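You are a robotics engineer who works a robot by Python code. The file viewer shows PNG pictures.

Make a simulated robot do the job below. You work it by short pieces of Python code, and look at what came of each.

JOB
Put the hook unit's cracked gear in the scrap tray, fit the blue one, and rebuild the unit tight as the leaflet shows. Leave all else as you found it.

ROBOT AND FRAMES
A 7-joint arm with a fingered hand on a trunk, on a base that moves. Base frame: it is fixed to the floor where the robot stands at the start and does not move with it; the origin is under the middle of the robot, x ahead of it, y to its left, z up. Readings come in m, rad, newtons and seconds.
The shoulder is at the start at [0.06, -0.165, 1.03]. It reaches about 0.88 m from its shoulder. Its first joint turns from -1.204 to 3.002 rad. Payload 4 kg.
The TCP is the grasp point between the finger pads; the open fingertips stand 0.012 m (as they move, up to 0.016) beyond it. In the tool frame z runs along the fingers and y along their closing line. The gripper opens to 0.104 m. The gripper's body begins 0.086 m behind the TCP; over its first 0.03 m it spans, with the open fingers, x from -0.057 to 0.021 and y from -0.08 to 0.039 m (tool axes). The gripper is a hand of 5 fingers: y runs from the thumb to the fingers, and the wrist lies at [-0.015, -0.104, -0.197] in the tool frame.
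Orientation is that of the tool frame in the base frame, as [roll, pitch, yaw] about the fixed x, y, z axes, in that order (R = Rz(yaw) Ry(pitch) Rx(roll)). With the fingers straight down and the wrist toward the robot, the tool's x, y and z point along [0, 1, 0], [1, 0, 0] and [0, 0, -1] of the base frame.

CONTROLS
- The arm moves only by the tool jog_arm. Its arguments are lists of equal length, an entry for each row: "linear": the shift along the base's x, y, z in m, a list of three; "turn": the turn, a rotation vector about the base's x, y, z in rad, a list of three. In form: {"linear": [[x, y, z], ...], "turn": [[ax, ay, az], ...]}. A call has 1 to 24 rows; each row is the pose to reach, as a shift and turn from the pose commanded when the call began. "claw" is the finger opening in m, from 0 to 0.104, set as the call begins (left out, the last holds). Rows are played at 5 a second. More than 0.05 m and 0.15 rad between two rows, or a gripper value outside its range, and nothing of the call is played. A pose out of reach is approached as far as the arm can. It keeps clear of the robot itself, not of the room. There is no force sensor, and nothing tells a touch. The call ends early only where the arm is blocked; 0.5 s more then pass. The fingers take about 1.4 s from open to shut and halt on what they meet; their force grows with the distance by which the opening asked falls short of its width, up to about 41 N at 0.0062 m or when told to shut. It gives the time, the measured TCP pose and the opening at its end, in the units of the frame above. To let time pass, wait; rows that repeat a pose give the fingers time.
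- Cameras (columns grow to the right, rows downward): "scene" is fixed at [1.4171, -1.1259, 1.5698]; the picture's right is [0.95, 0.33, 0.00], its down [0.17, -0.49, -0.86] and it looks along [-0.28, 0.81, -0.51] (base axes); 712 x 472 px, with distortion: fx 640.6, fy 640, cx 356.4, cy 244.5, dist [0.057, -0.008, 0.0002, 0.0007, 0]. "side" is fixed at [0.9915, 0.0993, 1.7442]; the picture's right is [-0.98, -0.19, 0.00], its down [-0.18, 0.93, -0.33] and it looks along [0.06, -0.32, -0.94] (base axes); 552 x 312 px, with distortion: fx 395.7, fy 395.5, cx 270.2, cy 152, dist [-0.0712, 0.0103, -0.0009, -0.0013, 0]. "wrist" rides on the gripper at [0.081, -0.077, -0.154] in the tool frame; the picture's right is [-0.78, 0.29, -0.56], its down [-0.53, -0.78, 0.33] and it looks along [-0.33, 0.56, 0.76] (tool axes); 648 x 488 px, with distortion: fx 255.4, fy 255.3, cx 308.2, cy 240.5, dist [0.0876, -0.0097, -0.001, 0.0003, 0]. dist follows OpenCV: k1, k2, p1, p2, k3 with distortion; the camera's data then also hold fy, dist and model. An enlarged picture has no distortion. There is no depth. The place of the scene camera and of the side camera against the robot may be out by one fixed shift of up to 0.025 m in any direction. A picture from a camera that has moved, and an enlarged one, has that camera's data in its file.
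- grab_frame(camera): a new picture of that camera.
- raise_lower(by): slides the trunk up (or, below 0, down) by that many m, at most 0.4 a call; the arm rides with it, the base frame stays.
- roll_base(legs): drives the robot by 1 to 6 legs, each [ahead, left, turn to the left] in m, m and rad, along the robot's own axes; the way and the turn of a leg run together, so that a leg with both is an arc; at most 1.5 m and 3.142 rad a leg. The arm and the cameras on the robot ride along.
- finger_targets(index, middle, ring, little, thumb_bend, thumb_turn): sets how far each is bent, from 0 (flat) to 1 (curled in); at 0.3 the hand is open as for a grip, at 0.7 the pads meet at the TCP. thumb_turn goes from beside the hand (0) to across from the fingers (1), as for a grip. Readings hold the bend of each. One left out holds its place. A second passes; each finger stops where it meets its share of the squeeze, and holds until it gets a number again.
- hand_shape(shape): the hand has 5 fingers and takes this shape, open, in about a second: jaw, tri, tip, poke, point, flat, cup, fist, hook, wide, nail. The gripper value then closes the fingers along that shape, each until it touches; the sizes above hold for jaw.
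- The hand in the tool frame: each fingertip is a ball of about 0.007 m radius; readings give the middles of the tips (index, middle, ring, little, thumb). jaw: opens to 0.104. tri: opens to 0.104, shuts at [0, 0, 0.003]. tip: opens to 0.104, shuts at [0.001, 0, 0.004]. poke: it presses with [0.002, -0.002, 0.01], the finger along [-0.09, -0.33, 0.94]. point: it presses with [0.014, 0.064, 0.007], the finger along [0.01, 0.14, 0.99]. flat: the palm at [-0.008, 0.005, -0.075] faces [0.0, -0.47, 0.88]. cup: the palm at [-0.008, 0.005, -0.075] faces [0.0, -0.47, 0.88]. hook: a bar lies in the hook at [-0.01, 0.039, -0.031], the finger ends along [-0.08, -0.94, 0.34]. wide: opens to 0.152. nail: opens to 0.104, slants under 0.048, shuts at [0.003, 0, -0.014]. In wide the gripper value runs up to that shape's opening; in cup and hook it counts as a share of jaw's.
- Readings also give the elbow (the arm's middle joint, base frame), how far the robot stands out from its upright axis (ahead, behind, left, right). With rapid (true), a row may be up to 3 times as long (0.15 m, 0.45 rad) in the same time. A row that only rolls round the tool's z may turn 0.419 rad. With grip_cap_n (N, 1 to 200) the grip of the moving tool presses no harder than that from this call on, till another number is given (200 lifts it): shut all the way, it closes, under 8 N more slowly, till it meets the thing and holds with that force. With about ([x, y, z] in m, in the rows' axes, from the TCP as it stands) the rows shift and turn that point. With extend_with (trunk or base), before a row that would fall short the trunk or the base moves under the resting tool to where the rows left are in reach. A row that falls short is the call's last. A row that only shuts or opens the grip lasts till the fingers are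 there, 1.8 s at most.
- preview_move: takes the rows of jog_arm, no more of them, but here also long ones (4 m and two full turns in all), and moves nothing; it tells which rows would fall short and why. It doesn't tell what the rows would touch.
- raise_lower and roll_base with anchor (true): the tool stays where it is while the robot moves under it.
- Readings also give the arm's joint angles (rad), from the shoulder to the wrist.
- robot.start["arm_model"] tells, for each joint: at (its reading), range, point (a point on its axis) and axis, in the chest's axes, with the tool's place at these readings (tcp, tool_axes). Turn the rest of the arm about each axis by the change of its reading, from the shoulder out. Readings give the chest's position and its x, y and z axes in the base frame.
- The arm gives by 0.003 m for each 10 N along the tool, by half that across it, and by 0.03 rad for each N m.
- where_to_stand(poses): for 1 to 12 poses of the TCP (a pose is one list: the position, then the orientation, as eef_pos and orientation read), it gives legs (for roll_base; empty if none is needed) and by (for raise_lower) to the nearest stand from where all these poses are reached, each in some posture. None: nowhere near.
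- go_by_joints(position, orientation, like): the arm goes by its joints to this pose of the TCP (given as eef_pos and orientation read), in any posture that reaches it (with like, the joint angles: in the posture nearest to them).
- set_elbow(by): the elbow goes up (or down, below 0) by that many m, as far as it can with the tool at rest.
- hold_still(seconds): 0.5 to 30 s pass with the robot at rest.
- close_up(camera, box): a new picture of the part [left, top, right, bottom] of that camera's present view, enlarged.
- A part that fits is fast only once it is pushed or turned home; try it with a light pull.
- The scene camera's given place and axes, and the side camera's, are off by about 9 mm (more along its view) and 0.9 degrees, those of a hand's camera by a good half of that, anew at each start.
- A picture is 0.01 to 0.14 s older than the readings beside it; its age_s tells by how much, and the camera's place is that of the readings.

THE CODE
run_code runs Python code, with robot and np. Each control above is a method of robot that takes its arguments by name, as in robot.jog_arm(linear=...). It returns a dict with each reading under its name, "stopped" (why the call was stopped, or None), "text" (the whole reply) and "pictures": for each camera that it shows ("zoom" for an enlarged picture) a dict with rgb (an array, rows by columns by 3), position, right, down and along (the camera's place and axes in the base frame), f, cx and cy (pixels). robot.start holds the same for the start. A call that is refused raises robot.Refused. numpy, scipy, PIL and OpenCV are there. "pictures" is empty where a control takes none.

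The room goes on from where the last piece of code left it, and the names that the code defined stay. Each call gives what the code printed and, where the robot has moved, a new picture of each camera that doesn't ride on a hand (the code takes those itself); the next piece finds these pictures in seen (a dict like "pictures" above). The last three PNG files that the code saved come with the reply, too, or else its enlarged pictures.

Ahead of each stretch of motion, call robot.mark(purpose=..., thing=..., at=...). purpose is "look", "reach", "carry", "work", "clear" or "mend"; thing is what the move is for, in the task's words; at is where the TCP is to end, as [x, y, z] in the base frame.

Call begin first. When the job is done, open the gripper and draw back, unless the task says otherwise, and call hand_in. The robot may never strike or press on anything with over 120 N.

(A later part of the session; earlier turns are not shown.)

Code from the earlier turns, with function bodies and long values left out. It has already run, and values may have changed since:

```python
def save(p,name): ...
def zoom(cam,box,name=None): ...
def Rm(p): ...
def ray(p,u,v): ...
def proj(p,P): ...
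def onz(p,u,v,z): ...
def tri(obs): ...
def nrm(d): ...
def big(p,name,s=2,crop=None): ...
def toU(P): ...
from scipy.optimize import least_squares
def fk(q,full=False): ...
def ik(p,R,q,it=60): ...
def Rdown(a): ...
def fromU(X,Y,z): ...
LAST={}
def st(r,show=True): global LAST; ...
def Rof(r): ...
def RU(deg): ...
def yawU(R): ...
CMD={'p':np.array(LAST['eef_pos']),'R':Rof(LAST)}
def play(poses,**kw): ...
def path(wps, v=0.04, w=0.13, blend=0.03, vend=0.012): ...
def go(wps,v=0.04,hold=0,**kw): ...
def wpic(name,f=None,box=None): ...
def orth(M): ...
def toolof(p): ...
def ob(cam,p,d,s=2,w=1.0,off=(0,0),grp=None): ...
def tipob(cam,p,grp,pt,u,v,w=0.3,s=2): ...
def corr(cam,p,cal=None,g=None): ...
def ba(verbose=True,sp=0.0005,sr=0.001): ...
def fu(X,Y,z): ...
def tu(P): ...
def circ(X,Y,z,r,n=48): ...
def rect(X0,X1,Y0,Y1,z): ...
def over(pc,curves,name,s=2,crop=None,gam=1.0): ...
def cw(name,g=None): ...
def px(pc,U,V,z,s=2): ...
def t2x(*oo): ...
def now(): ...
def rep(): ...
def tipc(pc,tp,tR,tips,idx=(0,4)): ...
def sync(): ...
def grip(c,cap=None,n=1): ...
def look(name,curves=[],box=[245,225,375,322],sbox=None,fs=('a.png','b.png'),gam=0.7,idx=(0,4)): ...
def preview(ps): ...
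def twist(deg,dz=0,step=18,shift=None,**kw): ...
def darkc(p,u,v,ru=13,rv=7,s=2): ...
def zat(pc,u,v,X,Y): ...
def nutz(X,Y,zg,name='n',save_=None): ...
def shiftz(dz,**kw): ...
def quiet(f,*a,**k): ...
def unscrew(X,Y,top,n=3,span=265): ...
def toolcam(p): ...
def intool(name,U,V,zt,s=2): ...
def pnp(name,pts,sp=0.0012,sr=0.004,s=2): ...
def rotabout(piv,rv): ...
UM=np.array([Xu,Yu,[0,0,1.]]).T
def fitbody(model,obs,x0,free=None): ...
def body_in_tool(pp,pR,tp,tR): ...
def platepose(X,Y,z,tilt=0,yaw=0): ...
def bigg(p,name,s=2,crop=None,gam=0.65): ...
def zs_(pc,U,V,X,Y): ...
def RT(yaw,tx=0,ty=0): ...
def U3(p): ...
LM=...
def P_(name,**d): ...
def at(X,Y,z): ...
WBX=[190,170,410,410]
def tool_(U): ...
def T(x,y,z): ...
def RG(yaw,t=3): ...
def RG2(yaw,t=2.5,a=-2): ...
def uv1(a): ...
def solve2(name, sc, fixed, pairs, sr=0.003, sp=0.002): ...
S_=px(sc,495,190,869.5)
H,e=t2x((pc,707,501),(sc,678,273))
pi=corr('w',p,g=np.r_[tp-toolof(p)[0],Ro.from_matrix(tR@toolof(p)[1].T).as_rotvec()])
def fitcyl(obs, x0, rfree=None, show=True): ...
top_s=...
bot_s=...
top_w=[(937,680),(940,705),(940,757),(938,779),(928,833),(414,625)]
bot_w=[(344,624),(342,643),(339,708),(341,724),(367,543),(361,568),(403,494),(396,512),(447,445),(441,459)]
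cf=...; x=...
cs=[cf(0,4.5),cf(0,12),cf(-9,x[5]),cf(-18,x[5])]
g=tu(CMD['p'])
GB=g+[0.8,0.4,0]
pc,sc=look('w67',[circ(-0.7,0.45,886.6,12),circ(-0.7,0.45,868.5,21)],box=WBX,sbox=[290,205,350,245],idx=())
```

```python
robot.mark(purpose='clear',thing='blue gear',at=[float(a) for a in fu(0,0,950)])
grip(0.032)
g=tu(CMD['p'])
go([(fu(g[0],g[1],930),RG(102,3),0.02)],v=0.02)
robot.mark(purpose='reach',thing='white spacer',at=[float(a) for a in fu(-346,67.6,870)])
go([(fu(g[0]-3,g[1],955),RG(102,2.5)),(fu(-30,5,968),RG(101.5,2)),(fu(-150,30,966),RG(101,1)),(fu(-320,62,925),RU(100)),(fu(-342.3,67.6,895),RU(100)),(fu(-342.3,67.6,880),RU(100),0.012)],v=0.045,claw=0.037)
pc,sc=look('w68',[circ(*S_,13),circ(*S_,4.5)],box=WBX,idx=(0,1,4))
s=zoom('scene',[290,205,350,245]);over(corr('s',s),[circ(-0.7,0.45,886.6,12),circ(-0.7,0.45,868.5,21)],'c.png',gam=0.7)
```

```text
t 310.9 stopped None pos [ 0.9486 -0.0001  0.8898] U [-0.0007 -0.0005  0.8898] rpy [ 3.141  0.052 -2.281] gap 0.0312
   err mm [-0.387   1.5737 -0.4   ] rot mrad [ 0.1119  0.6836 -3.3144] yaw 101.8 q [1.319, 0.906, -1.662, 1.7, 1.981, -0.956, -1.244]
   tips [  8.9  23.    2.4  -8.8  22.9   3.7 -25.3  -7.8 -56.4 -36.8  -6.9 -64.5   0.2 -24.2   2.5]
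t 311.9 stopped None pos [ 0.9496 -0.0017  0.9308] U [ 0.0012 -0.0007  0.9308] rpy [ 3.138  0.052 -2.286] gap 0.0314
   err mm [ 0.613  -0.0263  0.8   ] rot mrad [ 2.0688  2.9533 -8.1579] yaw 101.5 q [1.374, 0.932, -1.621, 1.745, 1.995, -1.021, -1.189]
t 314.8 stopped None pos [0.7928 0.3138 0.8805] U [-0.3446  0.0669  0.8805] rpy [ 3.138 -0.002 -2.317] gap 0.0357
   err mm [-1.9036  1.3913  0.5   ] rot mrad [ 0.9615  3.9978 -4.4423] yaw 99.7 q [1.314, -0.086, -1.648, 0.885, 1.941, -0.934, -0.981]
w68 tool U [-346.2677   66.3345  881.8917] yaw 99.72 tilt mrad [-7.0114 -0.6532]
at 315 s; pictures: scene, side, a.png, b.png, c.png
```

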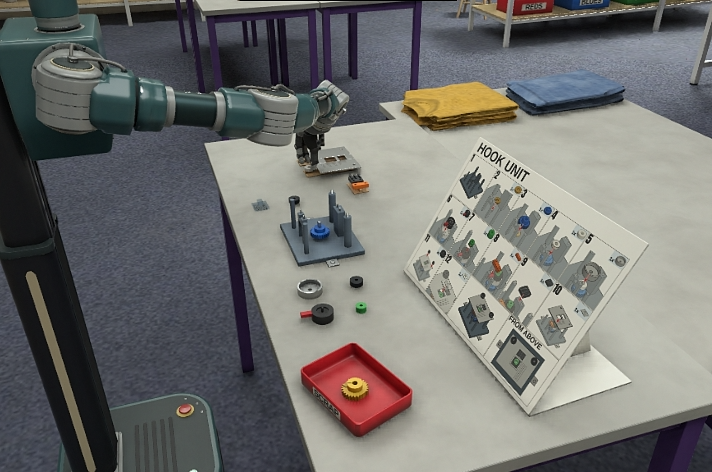

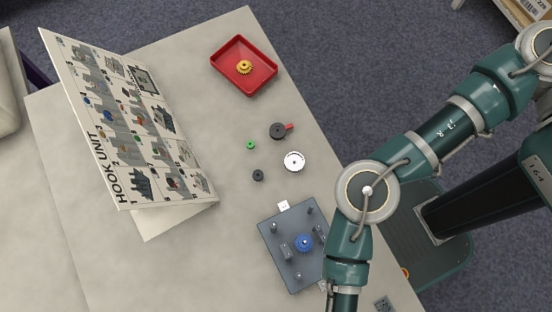

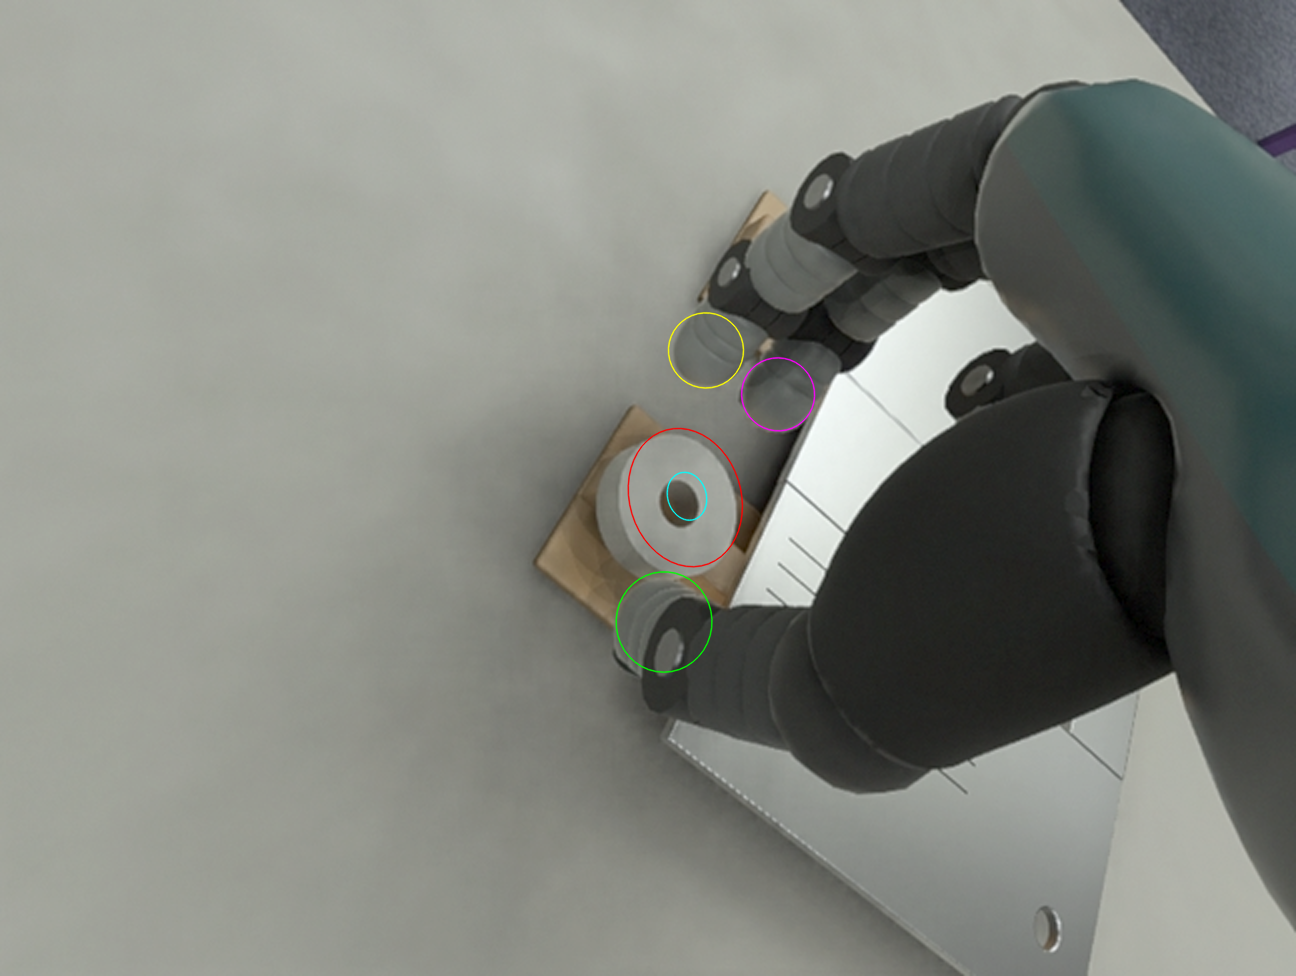

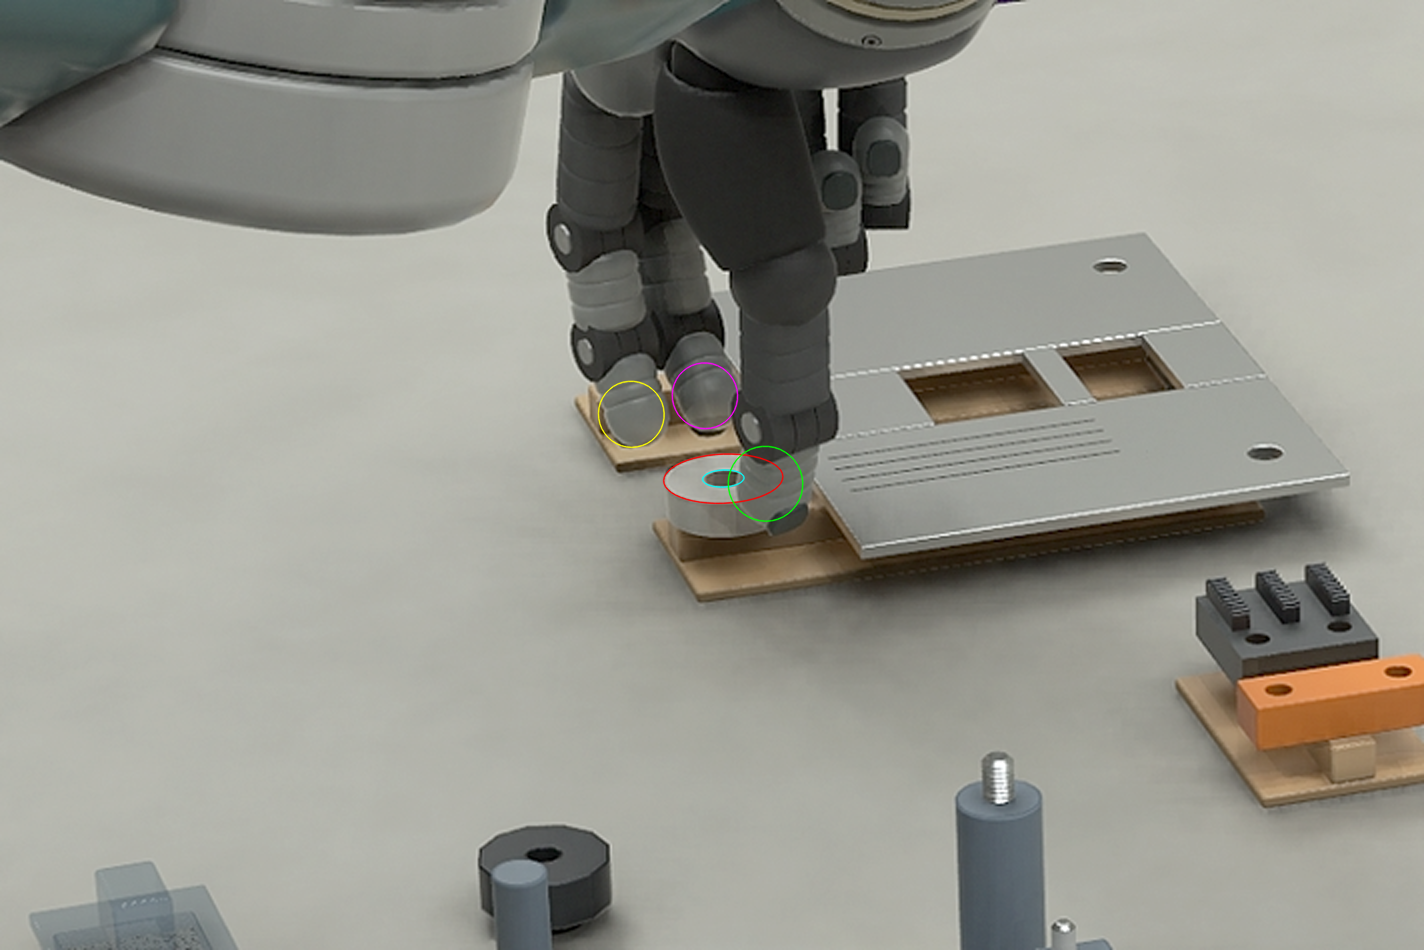

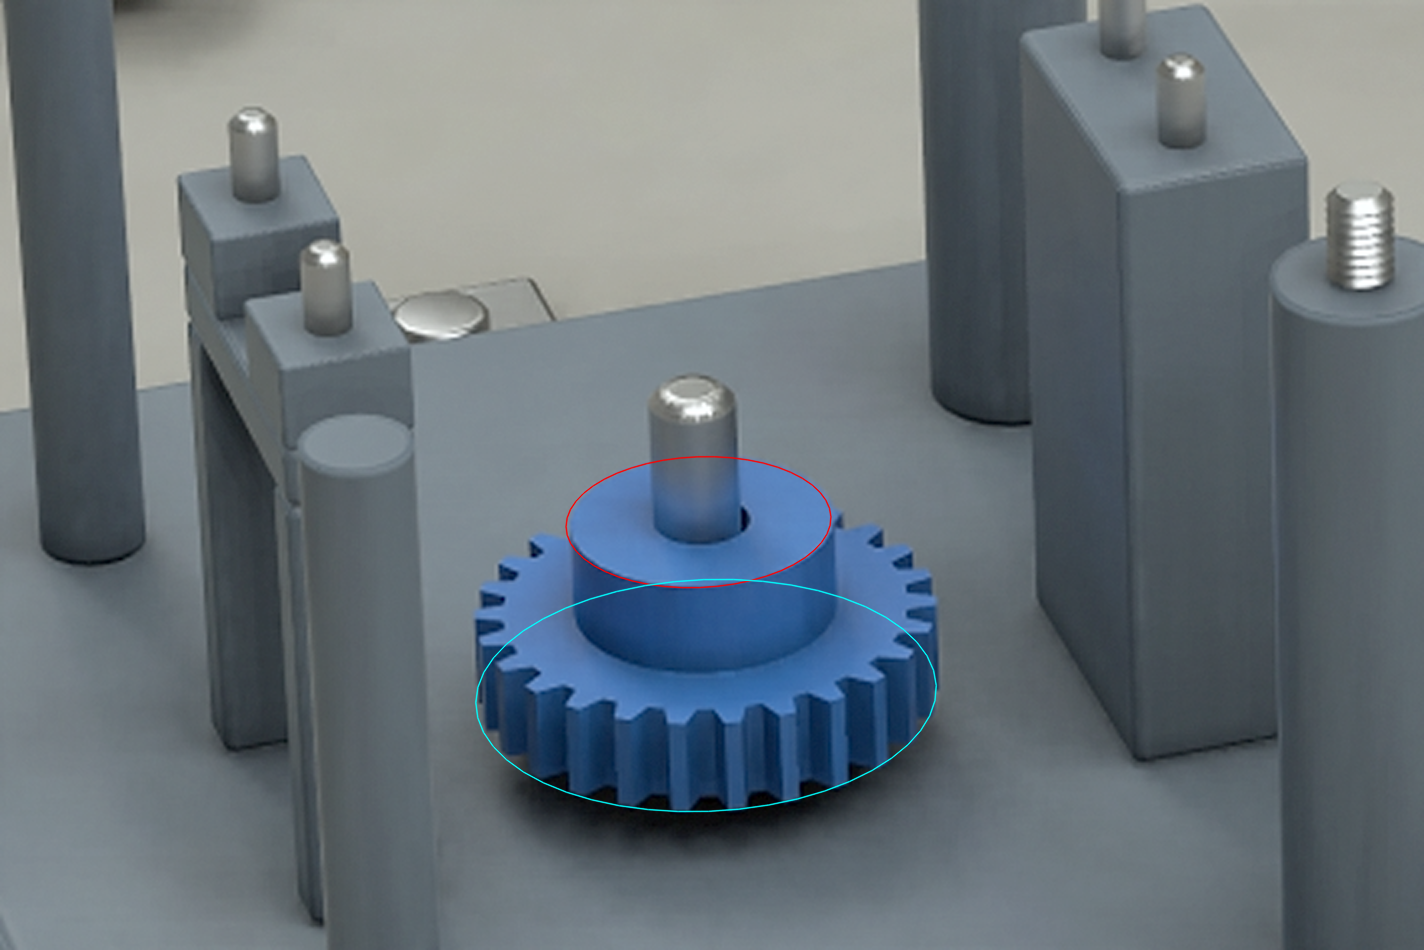

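```python
S2=px(sc,723,478,869.5);Ph=px(sc,1265,452,864.5);Pc=px(sc,862,548,864.5);print(S2,Ph,Pc)
tp,tR,pc=solve2('w68',sc,[(fu(*S2),(680,503)),(fu(*Ph),(1047,929)),(fu(*Pc),(671,738))],[((818,189),(562,238)),((728,271),(585,351)),((668,650),(751,425))])
OFF=tp-CMD['p']
tgt=np.array([S2[0]+0.3,S2[1]-0.2,869.8]);print(tgt-tu(tp))
assert np.abs((tgt-tu(tp))[:2]).max()<4
go([(at(*tgt),RU(100))],v=0.008)
grip(0.0,cap=6)
pc,sc=look('w69',[circ(*S2,13)],box=WBX,idx=())
```

```text
[-347.0635   67.6795  869.5   ] [-331.2131  187.1198  864.5   ] [-312.4919   89.3236  864.5   ]
w68 tool [-348.9186   67.7599  880.2805] vs cmd [-6.6186  0.1599  0.2805] yaw 99.91 tilt [-9.1 -5.7] res [ 0.3 -1.8  0.4 -1.8 -2.9  1.6  1.   1.2  1.8]
[  2.1551  -0.2804 -10.4805]
t 316.3 stopped None pos [0.7966 0.3125 0.8698] U [-0.3412  0.0692  0.8698] rpy [ 3.138 -0.002 -2.317] gap 0.0357
   err mm [0.8069 1.9718 0.2805] rot mrad [ 0.9615  3.9978 -4.4423] yaw 99.7 q [1.293, -0.082, -1.648, 0.876, 1.932, -0.927, -0.998]
t 317.9 stopped None pos [0.7963 0.3126 0.8699] U [-0.3415  0.069   0.8699] rpy [ 3.138 -0.002 -2.317] gap 0.0174
   err mm [0.5069 2.0718 0.3805] rot mrad [ 0.9615  3.9978 -4.4423] yaw 99.7 q [1.293, -0.082, -1.646, 0.876, 1.932, -0.927, -0.998]
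   tips [  8.9  15.1   5.1  -9.2  15.    4.  -25.3  -6.5 -60.1 -36.1  -6.9 -65.3   0.1 -19.3   2.5]
w69 tool U [-341.7608   66.0627  870.2882] yaw 99.73 tilt mrad [-6.1047 -0.9696]
at 318 s; pictures: scene, side, a.png, b.png
```

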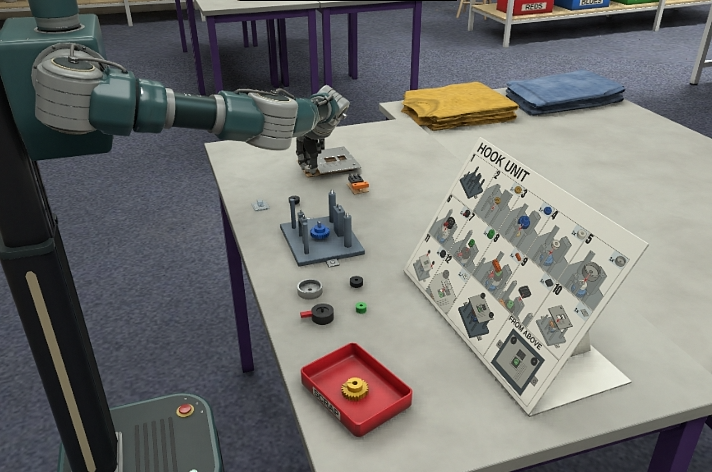

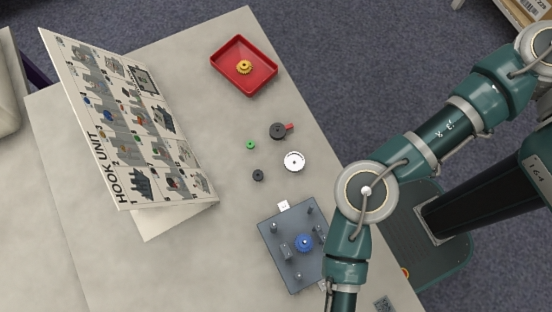

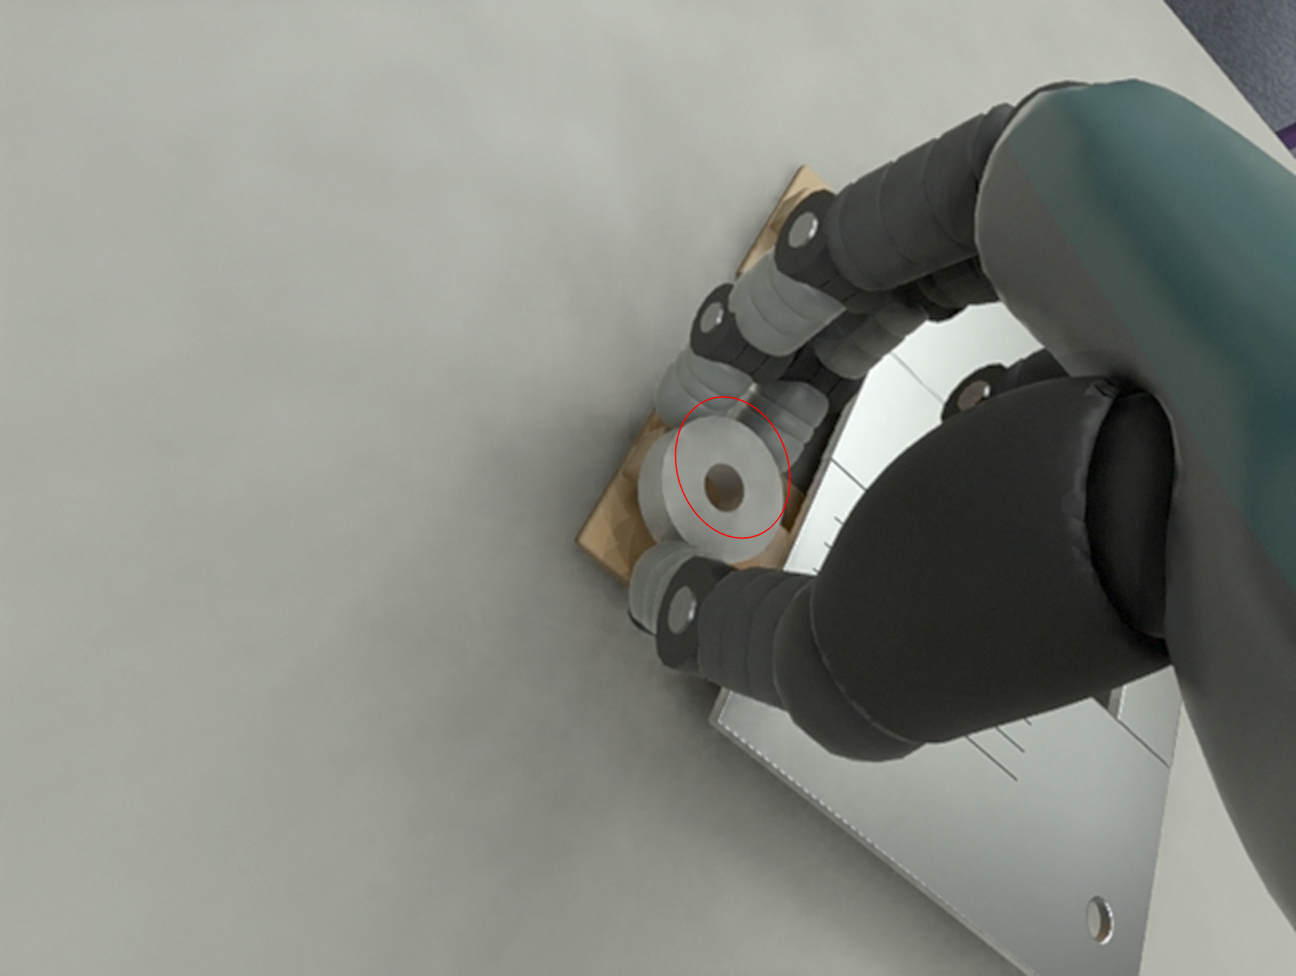

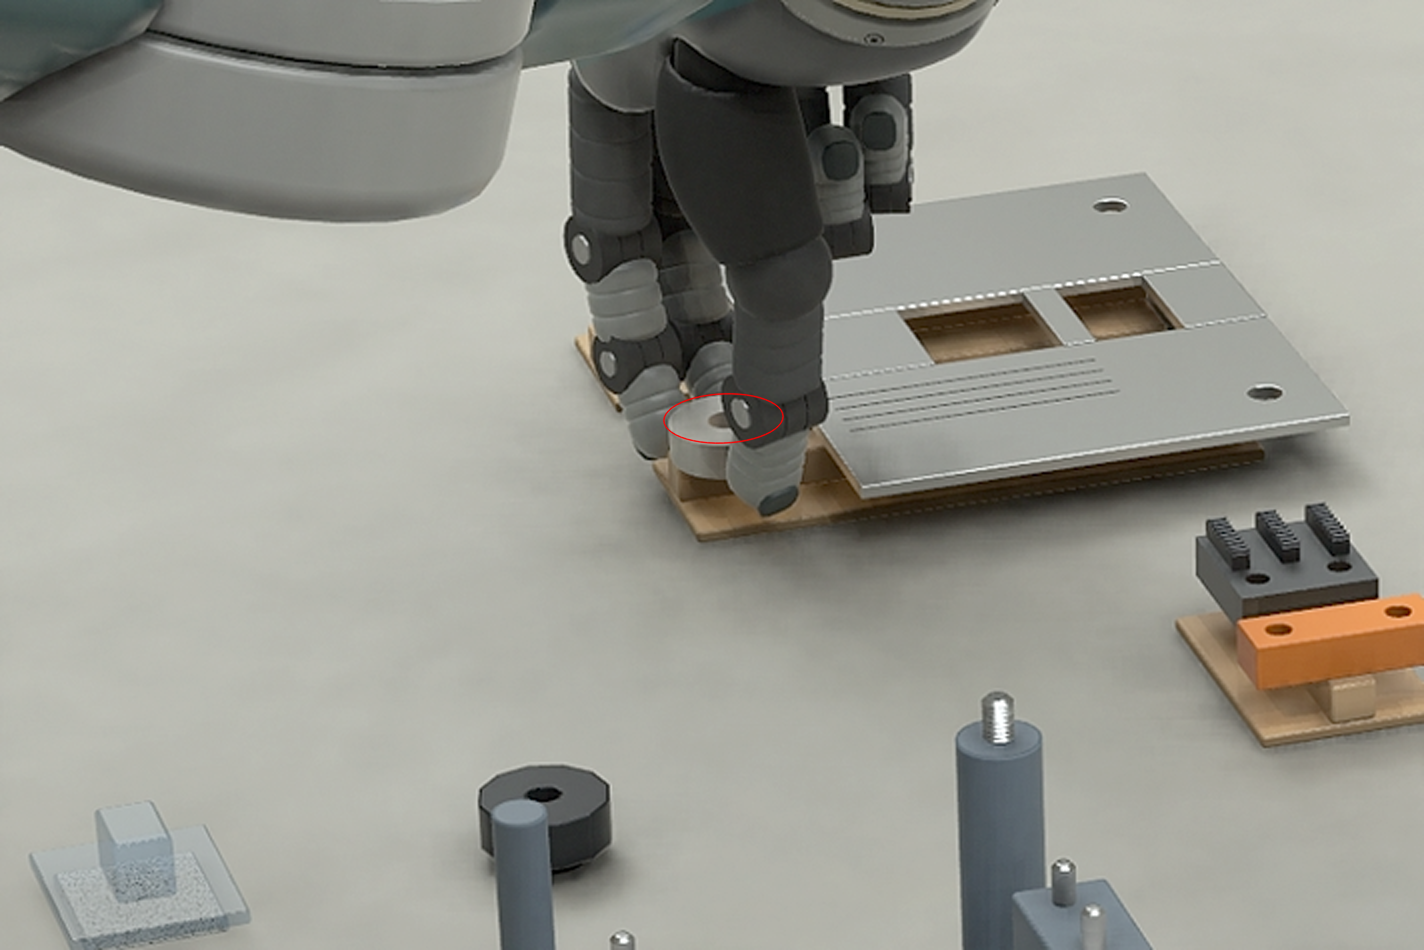

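```python
robot.mark(purpose='carry',thing='white spacer',at=[float(a) for a in fu(-1.5,0,895)])
g=tu(CMD['p'])
go([(fu(g[0],g[1],882),RU(100),0.012),(fu(-320,62,925),RU(100)),(fu(-150,30,966),RU(100)),(fu(-22,4,968),RU(100)),(fu(0.7,-0.2,948),RU(100)),(fu(0.7,-0.2,913),RU(100),0.015)],v=0.045)
pc,sc=look('w70',[],box=WBX,sbox=[290,200,350,240],idx=())
print(np.array(LAST['fingertips'])*1000)
```

```text
t 322.0 stopped None pos [0.9497 0.0011 0.9131] U [-0.001   0.0011  0.9131] rpy [ 3.136 -0.002 -2.317] gap 0.0174
   err mm [-0.0194  2.0856  0.1   ] rot mrad [ 2.3159  5.4694 -4.4443] yaw 99.7 q [1.349, 0.904, -1.634, 1.696, 2.005, -1.021, -1.169]
w70 tool U [ -1.5287  -0.9127 915.0419] yaw 99.75 tilt mrad [-4.2405 -0.6233]
[[  9.4  14.3   4.5]
 [ -9.2  15.    4. ]
 [-25.   -3.9 -66.3]
 [-37.2  -4.9 -70.8]
 [  0.1 -19.3   2.5]]
at 322 s; pictures: scene, side, a.png, b.png
```

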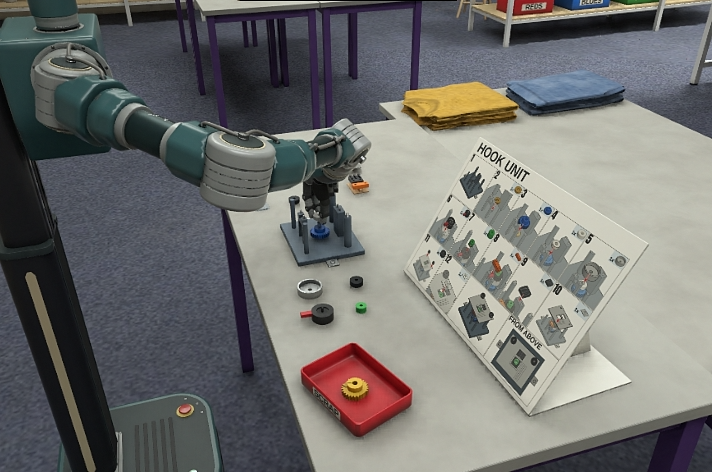

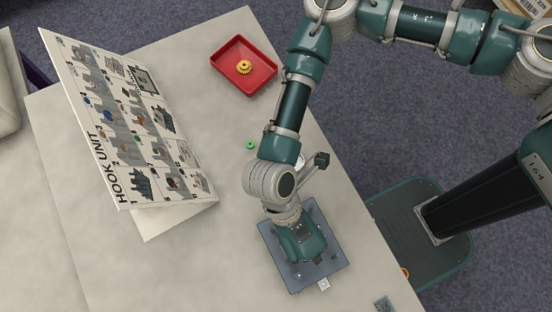

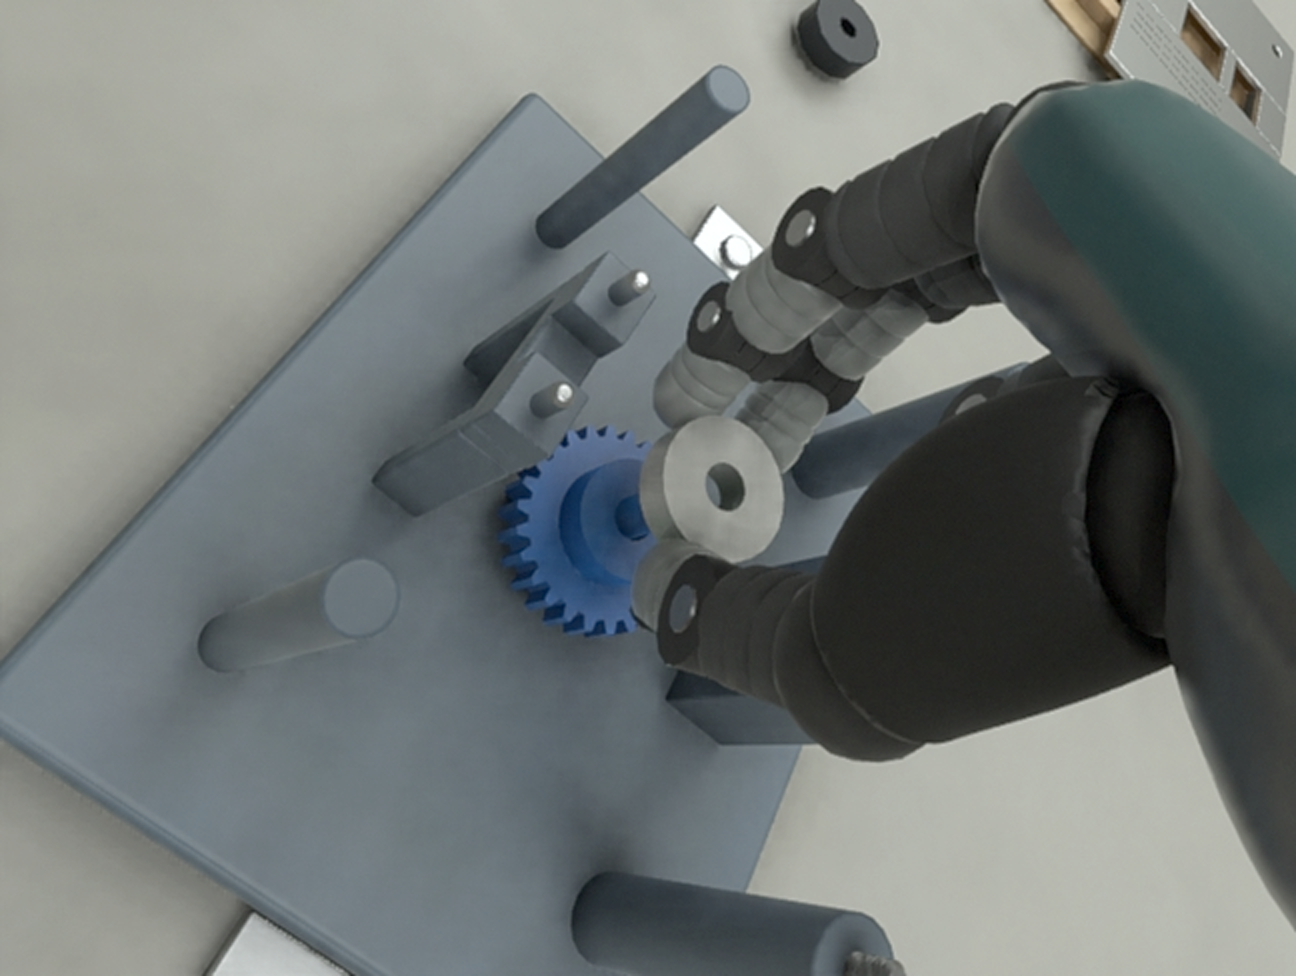

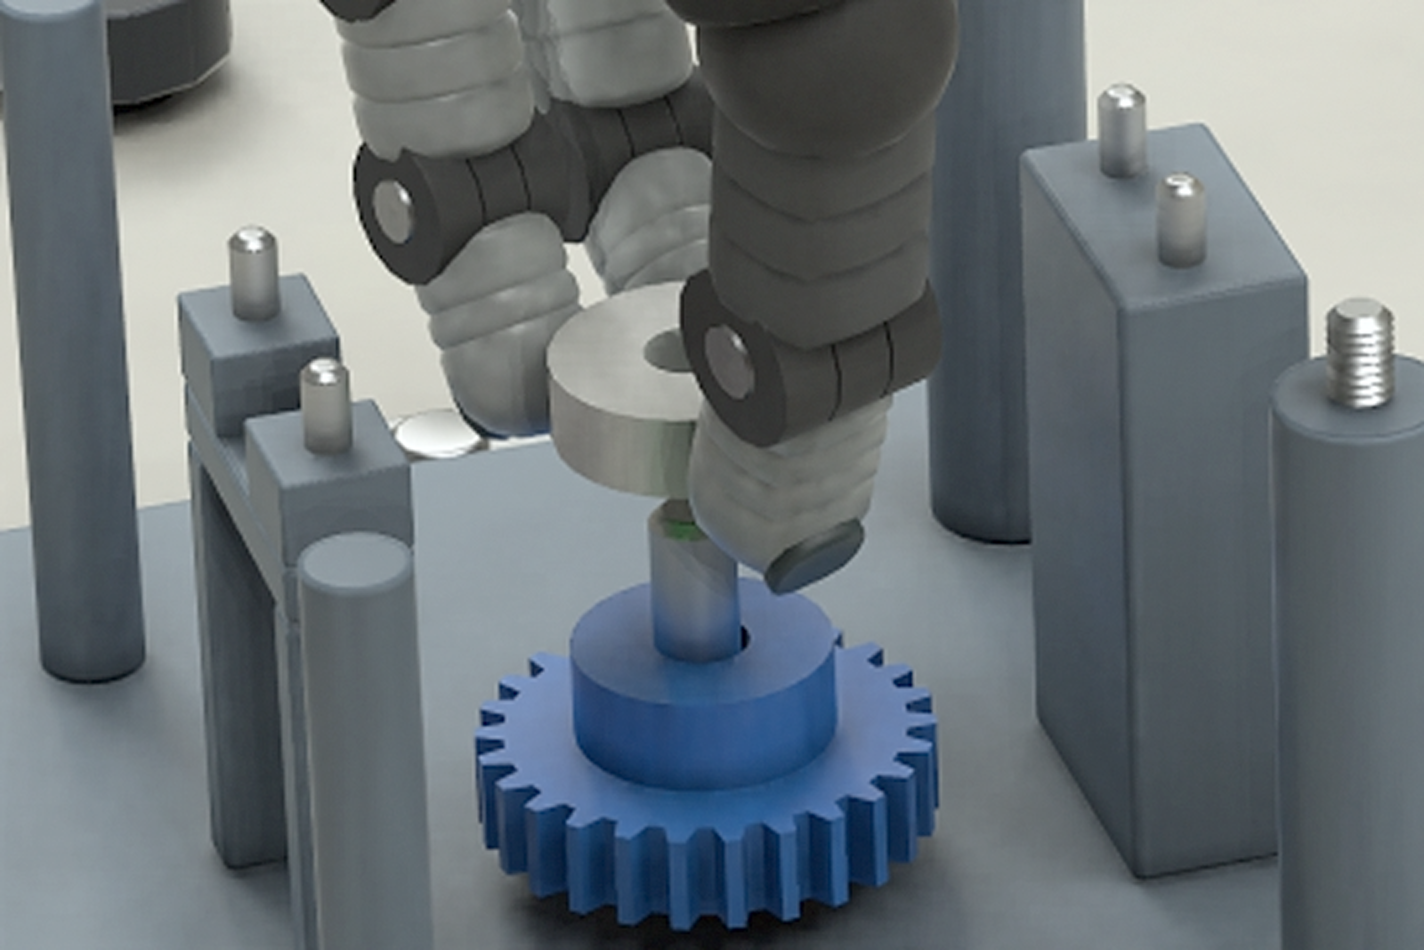

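```python
def L_(**d): return [(LM[k],v) for k,v in d.items()]
tp,tR,pc=solve2('w70',sc,L_(postFL=(727,90),postFR=(361,598),gpL=(640,280),gpR=(564,393),boltL=(736,250)),[((708,315),(393,211)),((683,608),(729,362))])
H,e=t2x((pc,726,486),(sc,694,350));print(H,e)
d=np.array([-0.65,0.45])-H[:2];print(d)
assert np.abs(d).max()<2.5
g=tu(CMD['p']);zf=g[2]-(H[2]-894.65)-0.1
go([(fu(g[0]+d[0],g[1]+d[1],g[2]-4),RU(100),0.004),(fu(g[0]+d[0],g[1]+d[1],zf),RU(100),0.004)],v=0.004)
pc,sc=look('w71',[circ(-0.7,0.45,894.65,13)],box=WBX,sbox=[290,200,350,240],idx=())
```

```text
w70 tool [ -2.0673   0.3693 914.747 ] vs cmd [-2.7673  0.5693  1.747 ] yaw 99.6 tilt [-5.4 -0. ] res [-0.8 -0.  -0.8 -0.8  1.3  0.3  0.6  0.9  0.2 -0.3  0.2 -0.5]
[ -1.7953   1.5546 915.7369] [0.01 0.01]
[ 1.1453 -1.1046]
t 323.6 stopped None pos [0.9505 0.     0.8928] U [0.0004 0.001  0.8928] rpy [ 3.138  0.    -2.317] gap 0.0175
   err mm [0.9597 2.5666 0.9869] rot mrad [ 2.433   2.6434 -4.4387] yaw 99.7 q [1.33, 0.894, -1.667, 1.674, 2.007, -0.983, -1.206]
w71 tool U [ -0.3381  -2.0474 893.3079] yaw 99.85 tilt mrad [-5.2695  1.9548]
at 324 s; pictures: scene, side, a.png, b.png
```

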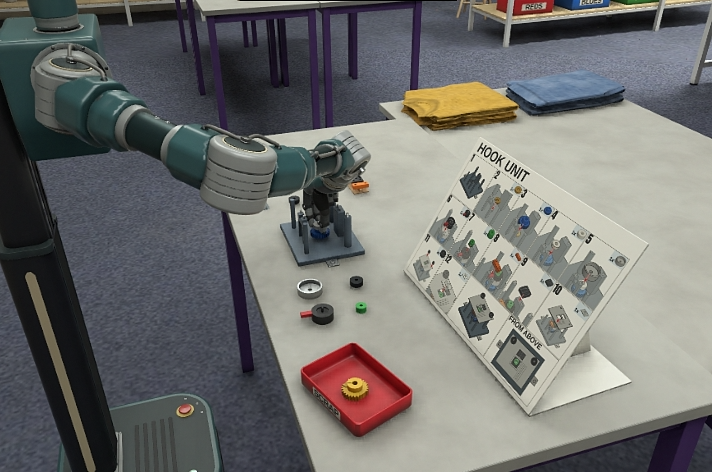

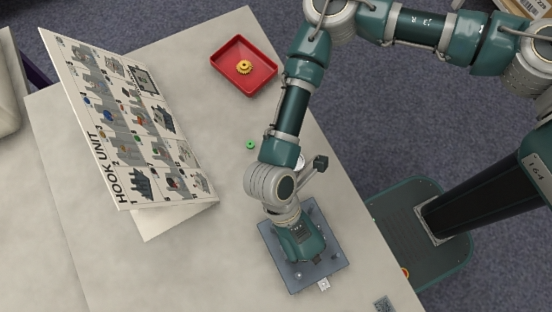

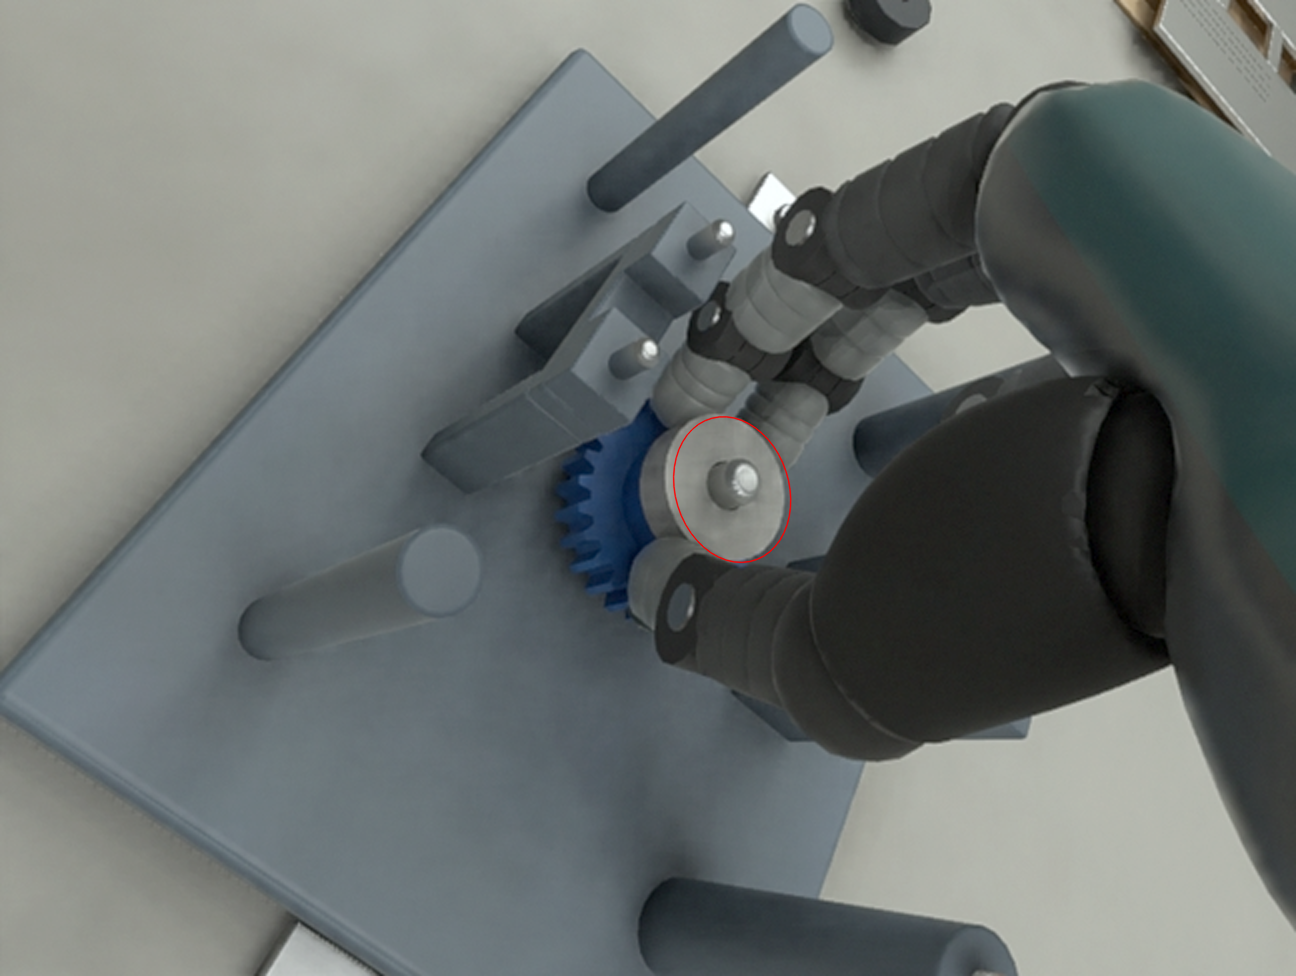

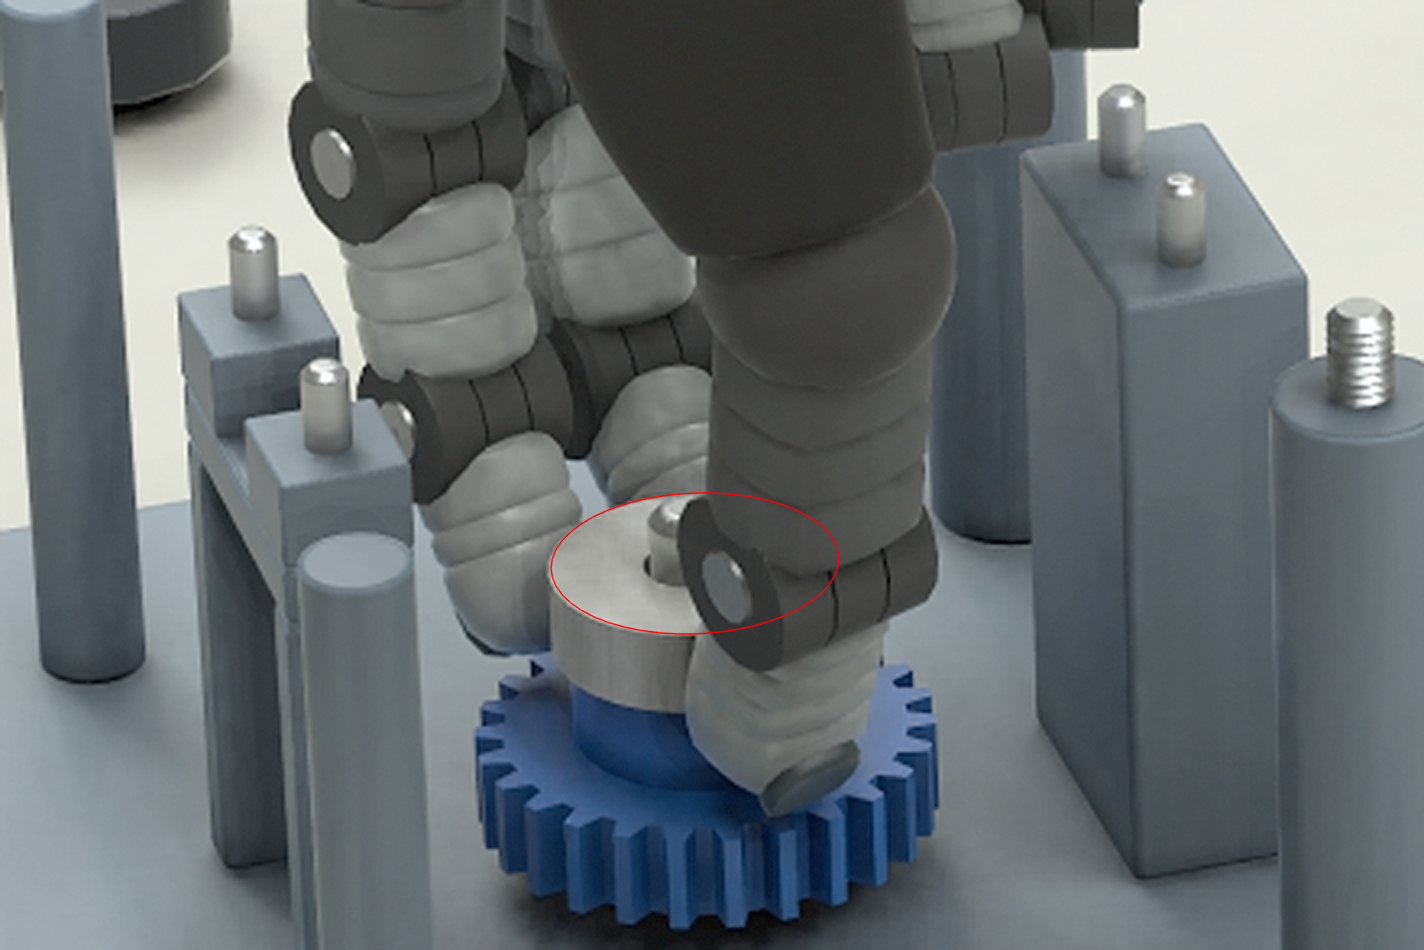

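```python
robot.mark(purpose='clear',thing='white spacer',at=[float(a) for a in fu(0,0,935)])
grip(0.035)
g=tu(CMD['p'])
go([(fu(g[0],g[1],935),RU(100),0.02)],v=0.02)
robot.mark(purpose='reach',thing='hook cup',at=[float(a) for a in fu(176,-70,864.5)])
go([(fu(g[0]+3,g[1],956),RU(99)),(fu(30,-10,968),RU(98)),(fu(150,-60,960),RU(91)),(fu(178,-70,915),RU(90)),(fu(178,-70,880),RU(90)),(fu(178,-70,864.6),RU(90),0.008)],v=0.045,claw=0.06)
pc,sc=look('w72',[],box=WBX,idx=(0,1,4))
```

```text
t 325.1 stopped None pos [ 0.9501 -0.0003  0.8901] U [0.0004 0.0005 0.8901] rpy [ 3.136 -0.002 -2.317] gap 0.0354
   err mm [ 0.5597  2.2666 -1.7131] rot mrad [ 2.3159  5.4694 -4.4443] yaw 99.7 q [1.326, 0.892, -1.667, 1.672, 2.007, -0.981, -1.206]
   tips [  8.6  25.1   4.8  -9.2  25.5   3.5 -25.   -6.8 -57.2 -35.1  -6.7 -64.1   0.  -25.2   3.7]
t 326.1 stopped None pos [ 0.9507 -0.0019  0.9329] U [0.002  0.     0.9329] rpy [ 3.138  0.    -2.317] gap 0.0355
   err mm [ 1.1597  0.6666 -2.1   ] rot mrad [ 2.433   2.6434 -4.4387] yaw 99.7 q [1.388, 0.922, -1.627, 1.724, 2.018, -1.045, -1.143]
t 328.5 stopped None pos [ 1.0016 -0.1835  0.8645] U [ 0.1771 -0.0701  0.8645] rpy [-3.141  0.    -2.487] gap 0.0576
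   err mm [-0.6768  0.6386 -0.1   ] rot mrad [-0.4702 -0.3608  0.0942] yaw 90.0 q [1.271, 1.339, -1.728, 1.735, 2.136, -0.979, -1.511]
w72 tool U [176.0846 -72.1758 865.2335] yaw 89.98 tilt mrad [-0.8651 -0.4148]
at 328 s; pictures: scene, side, a.png, b.png
```

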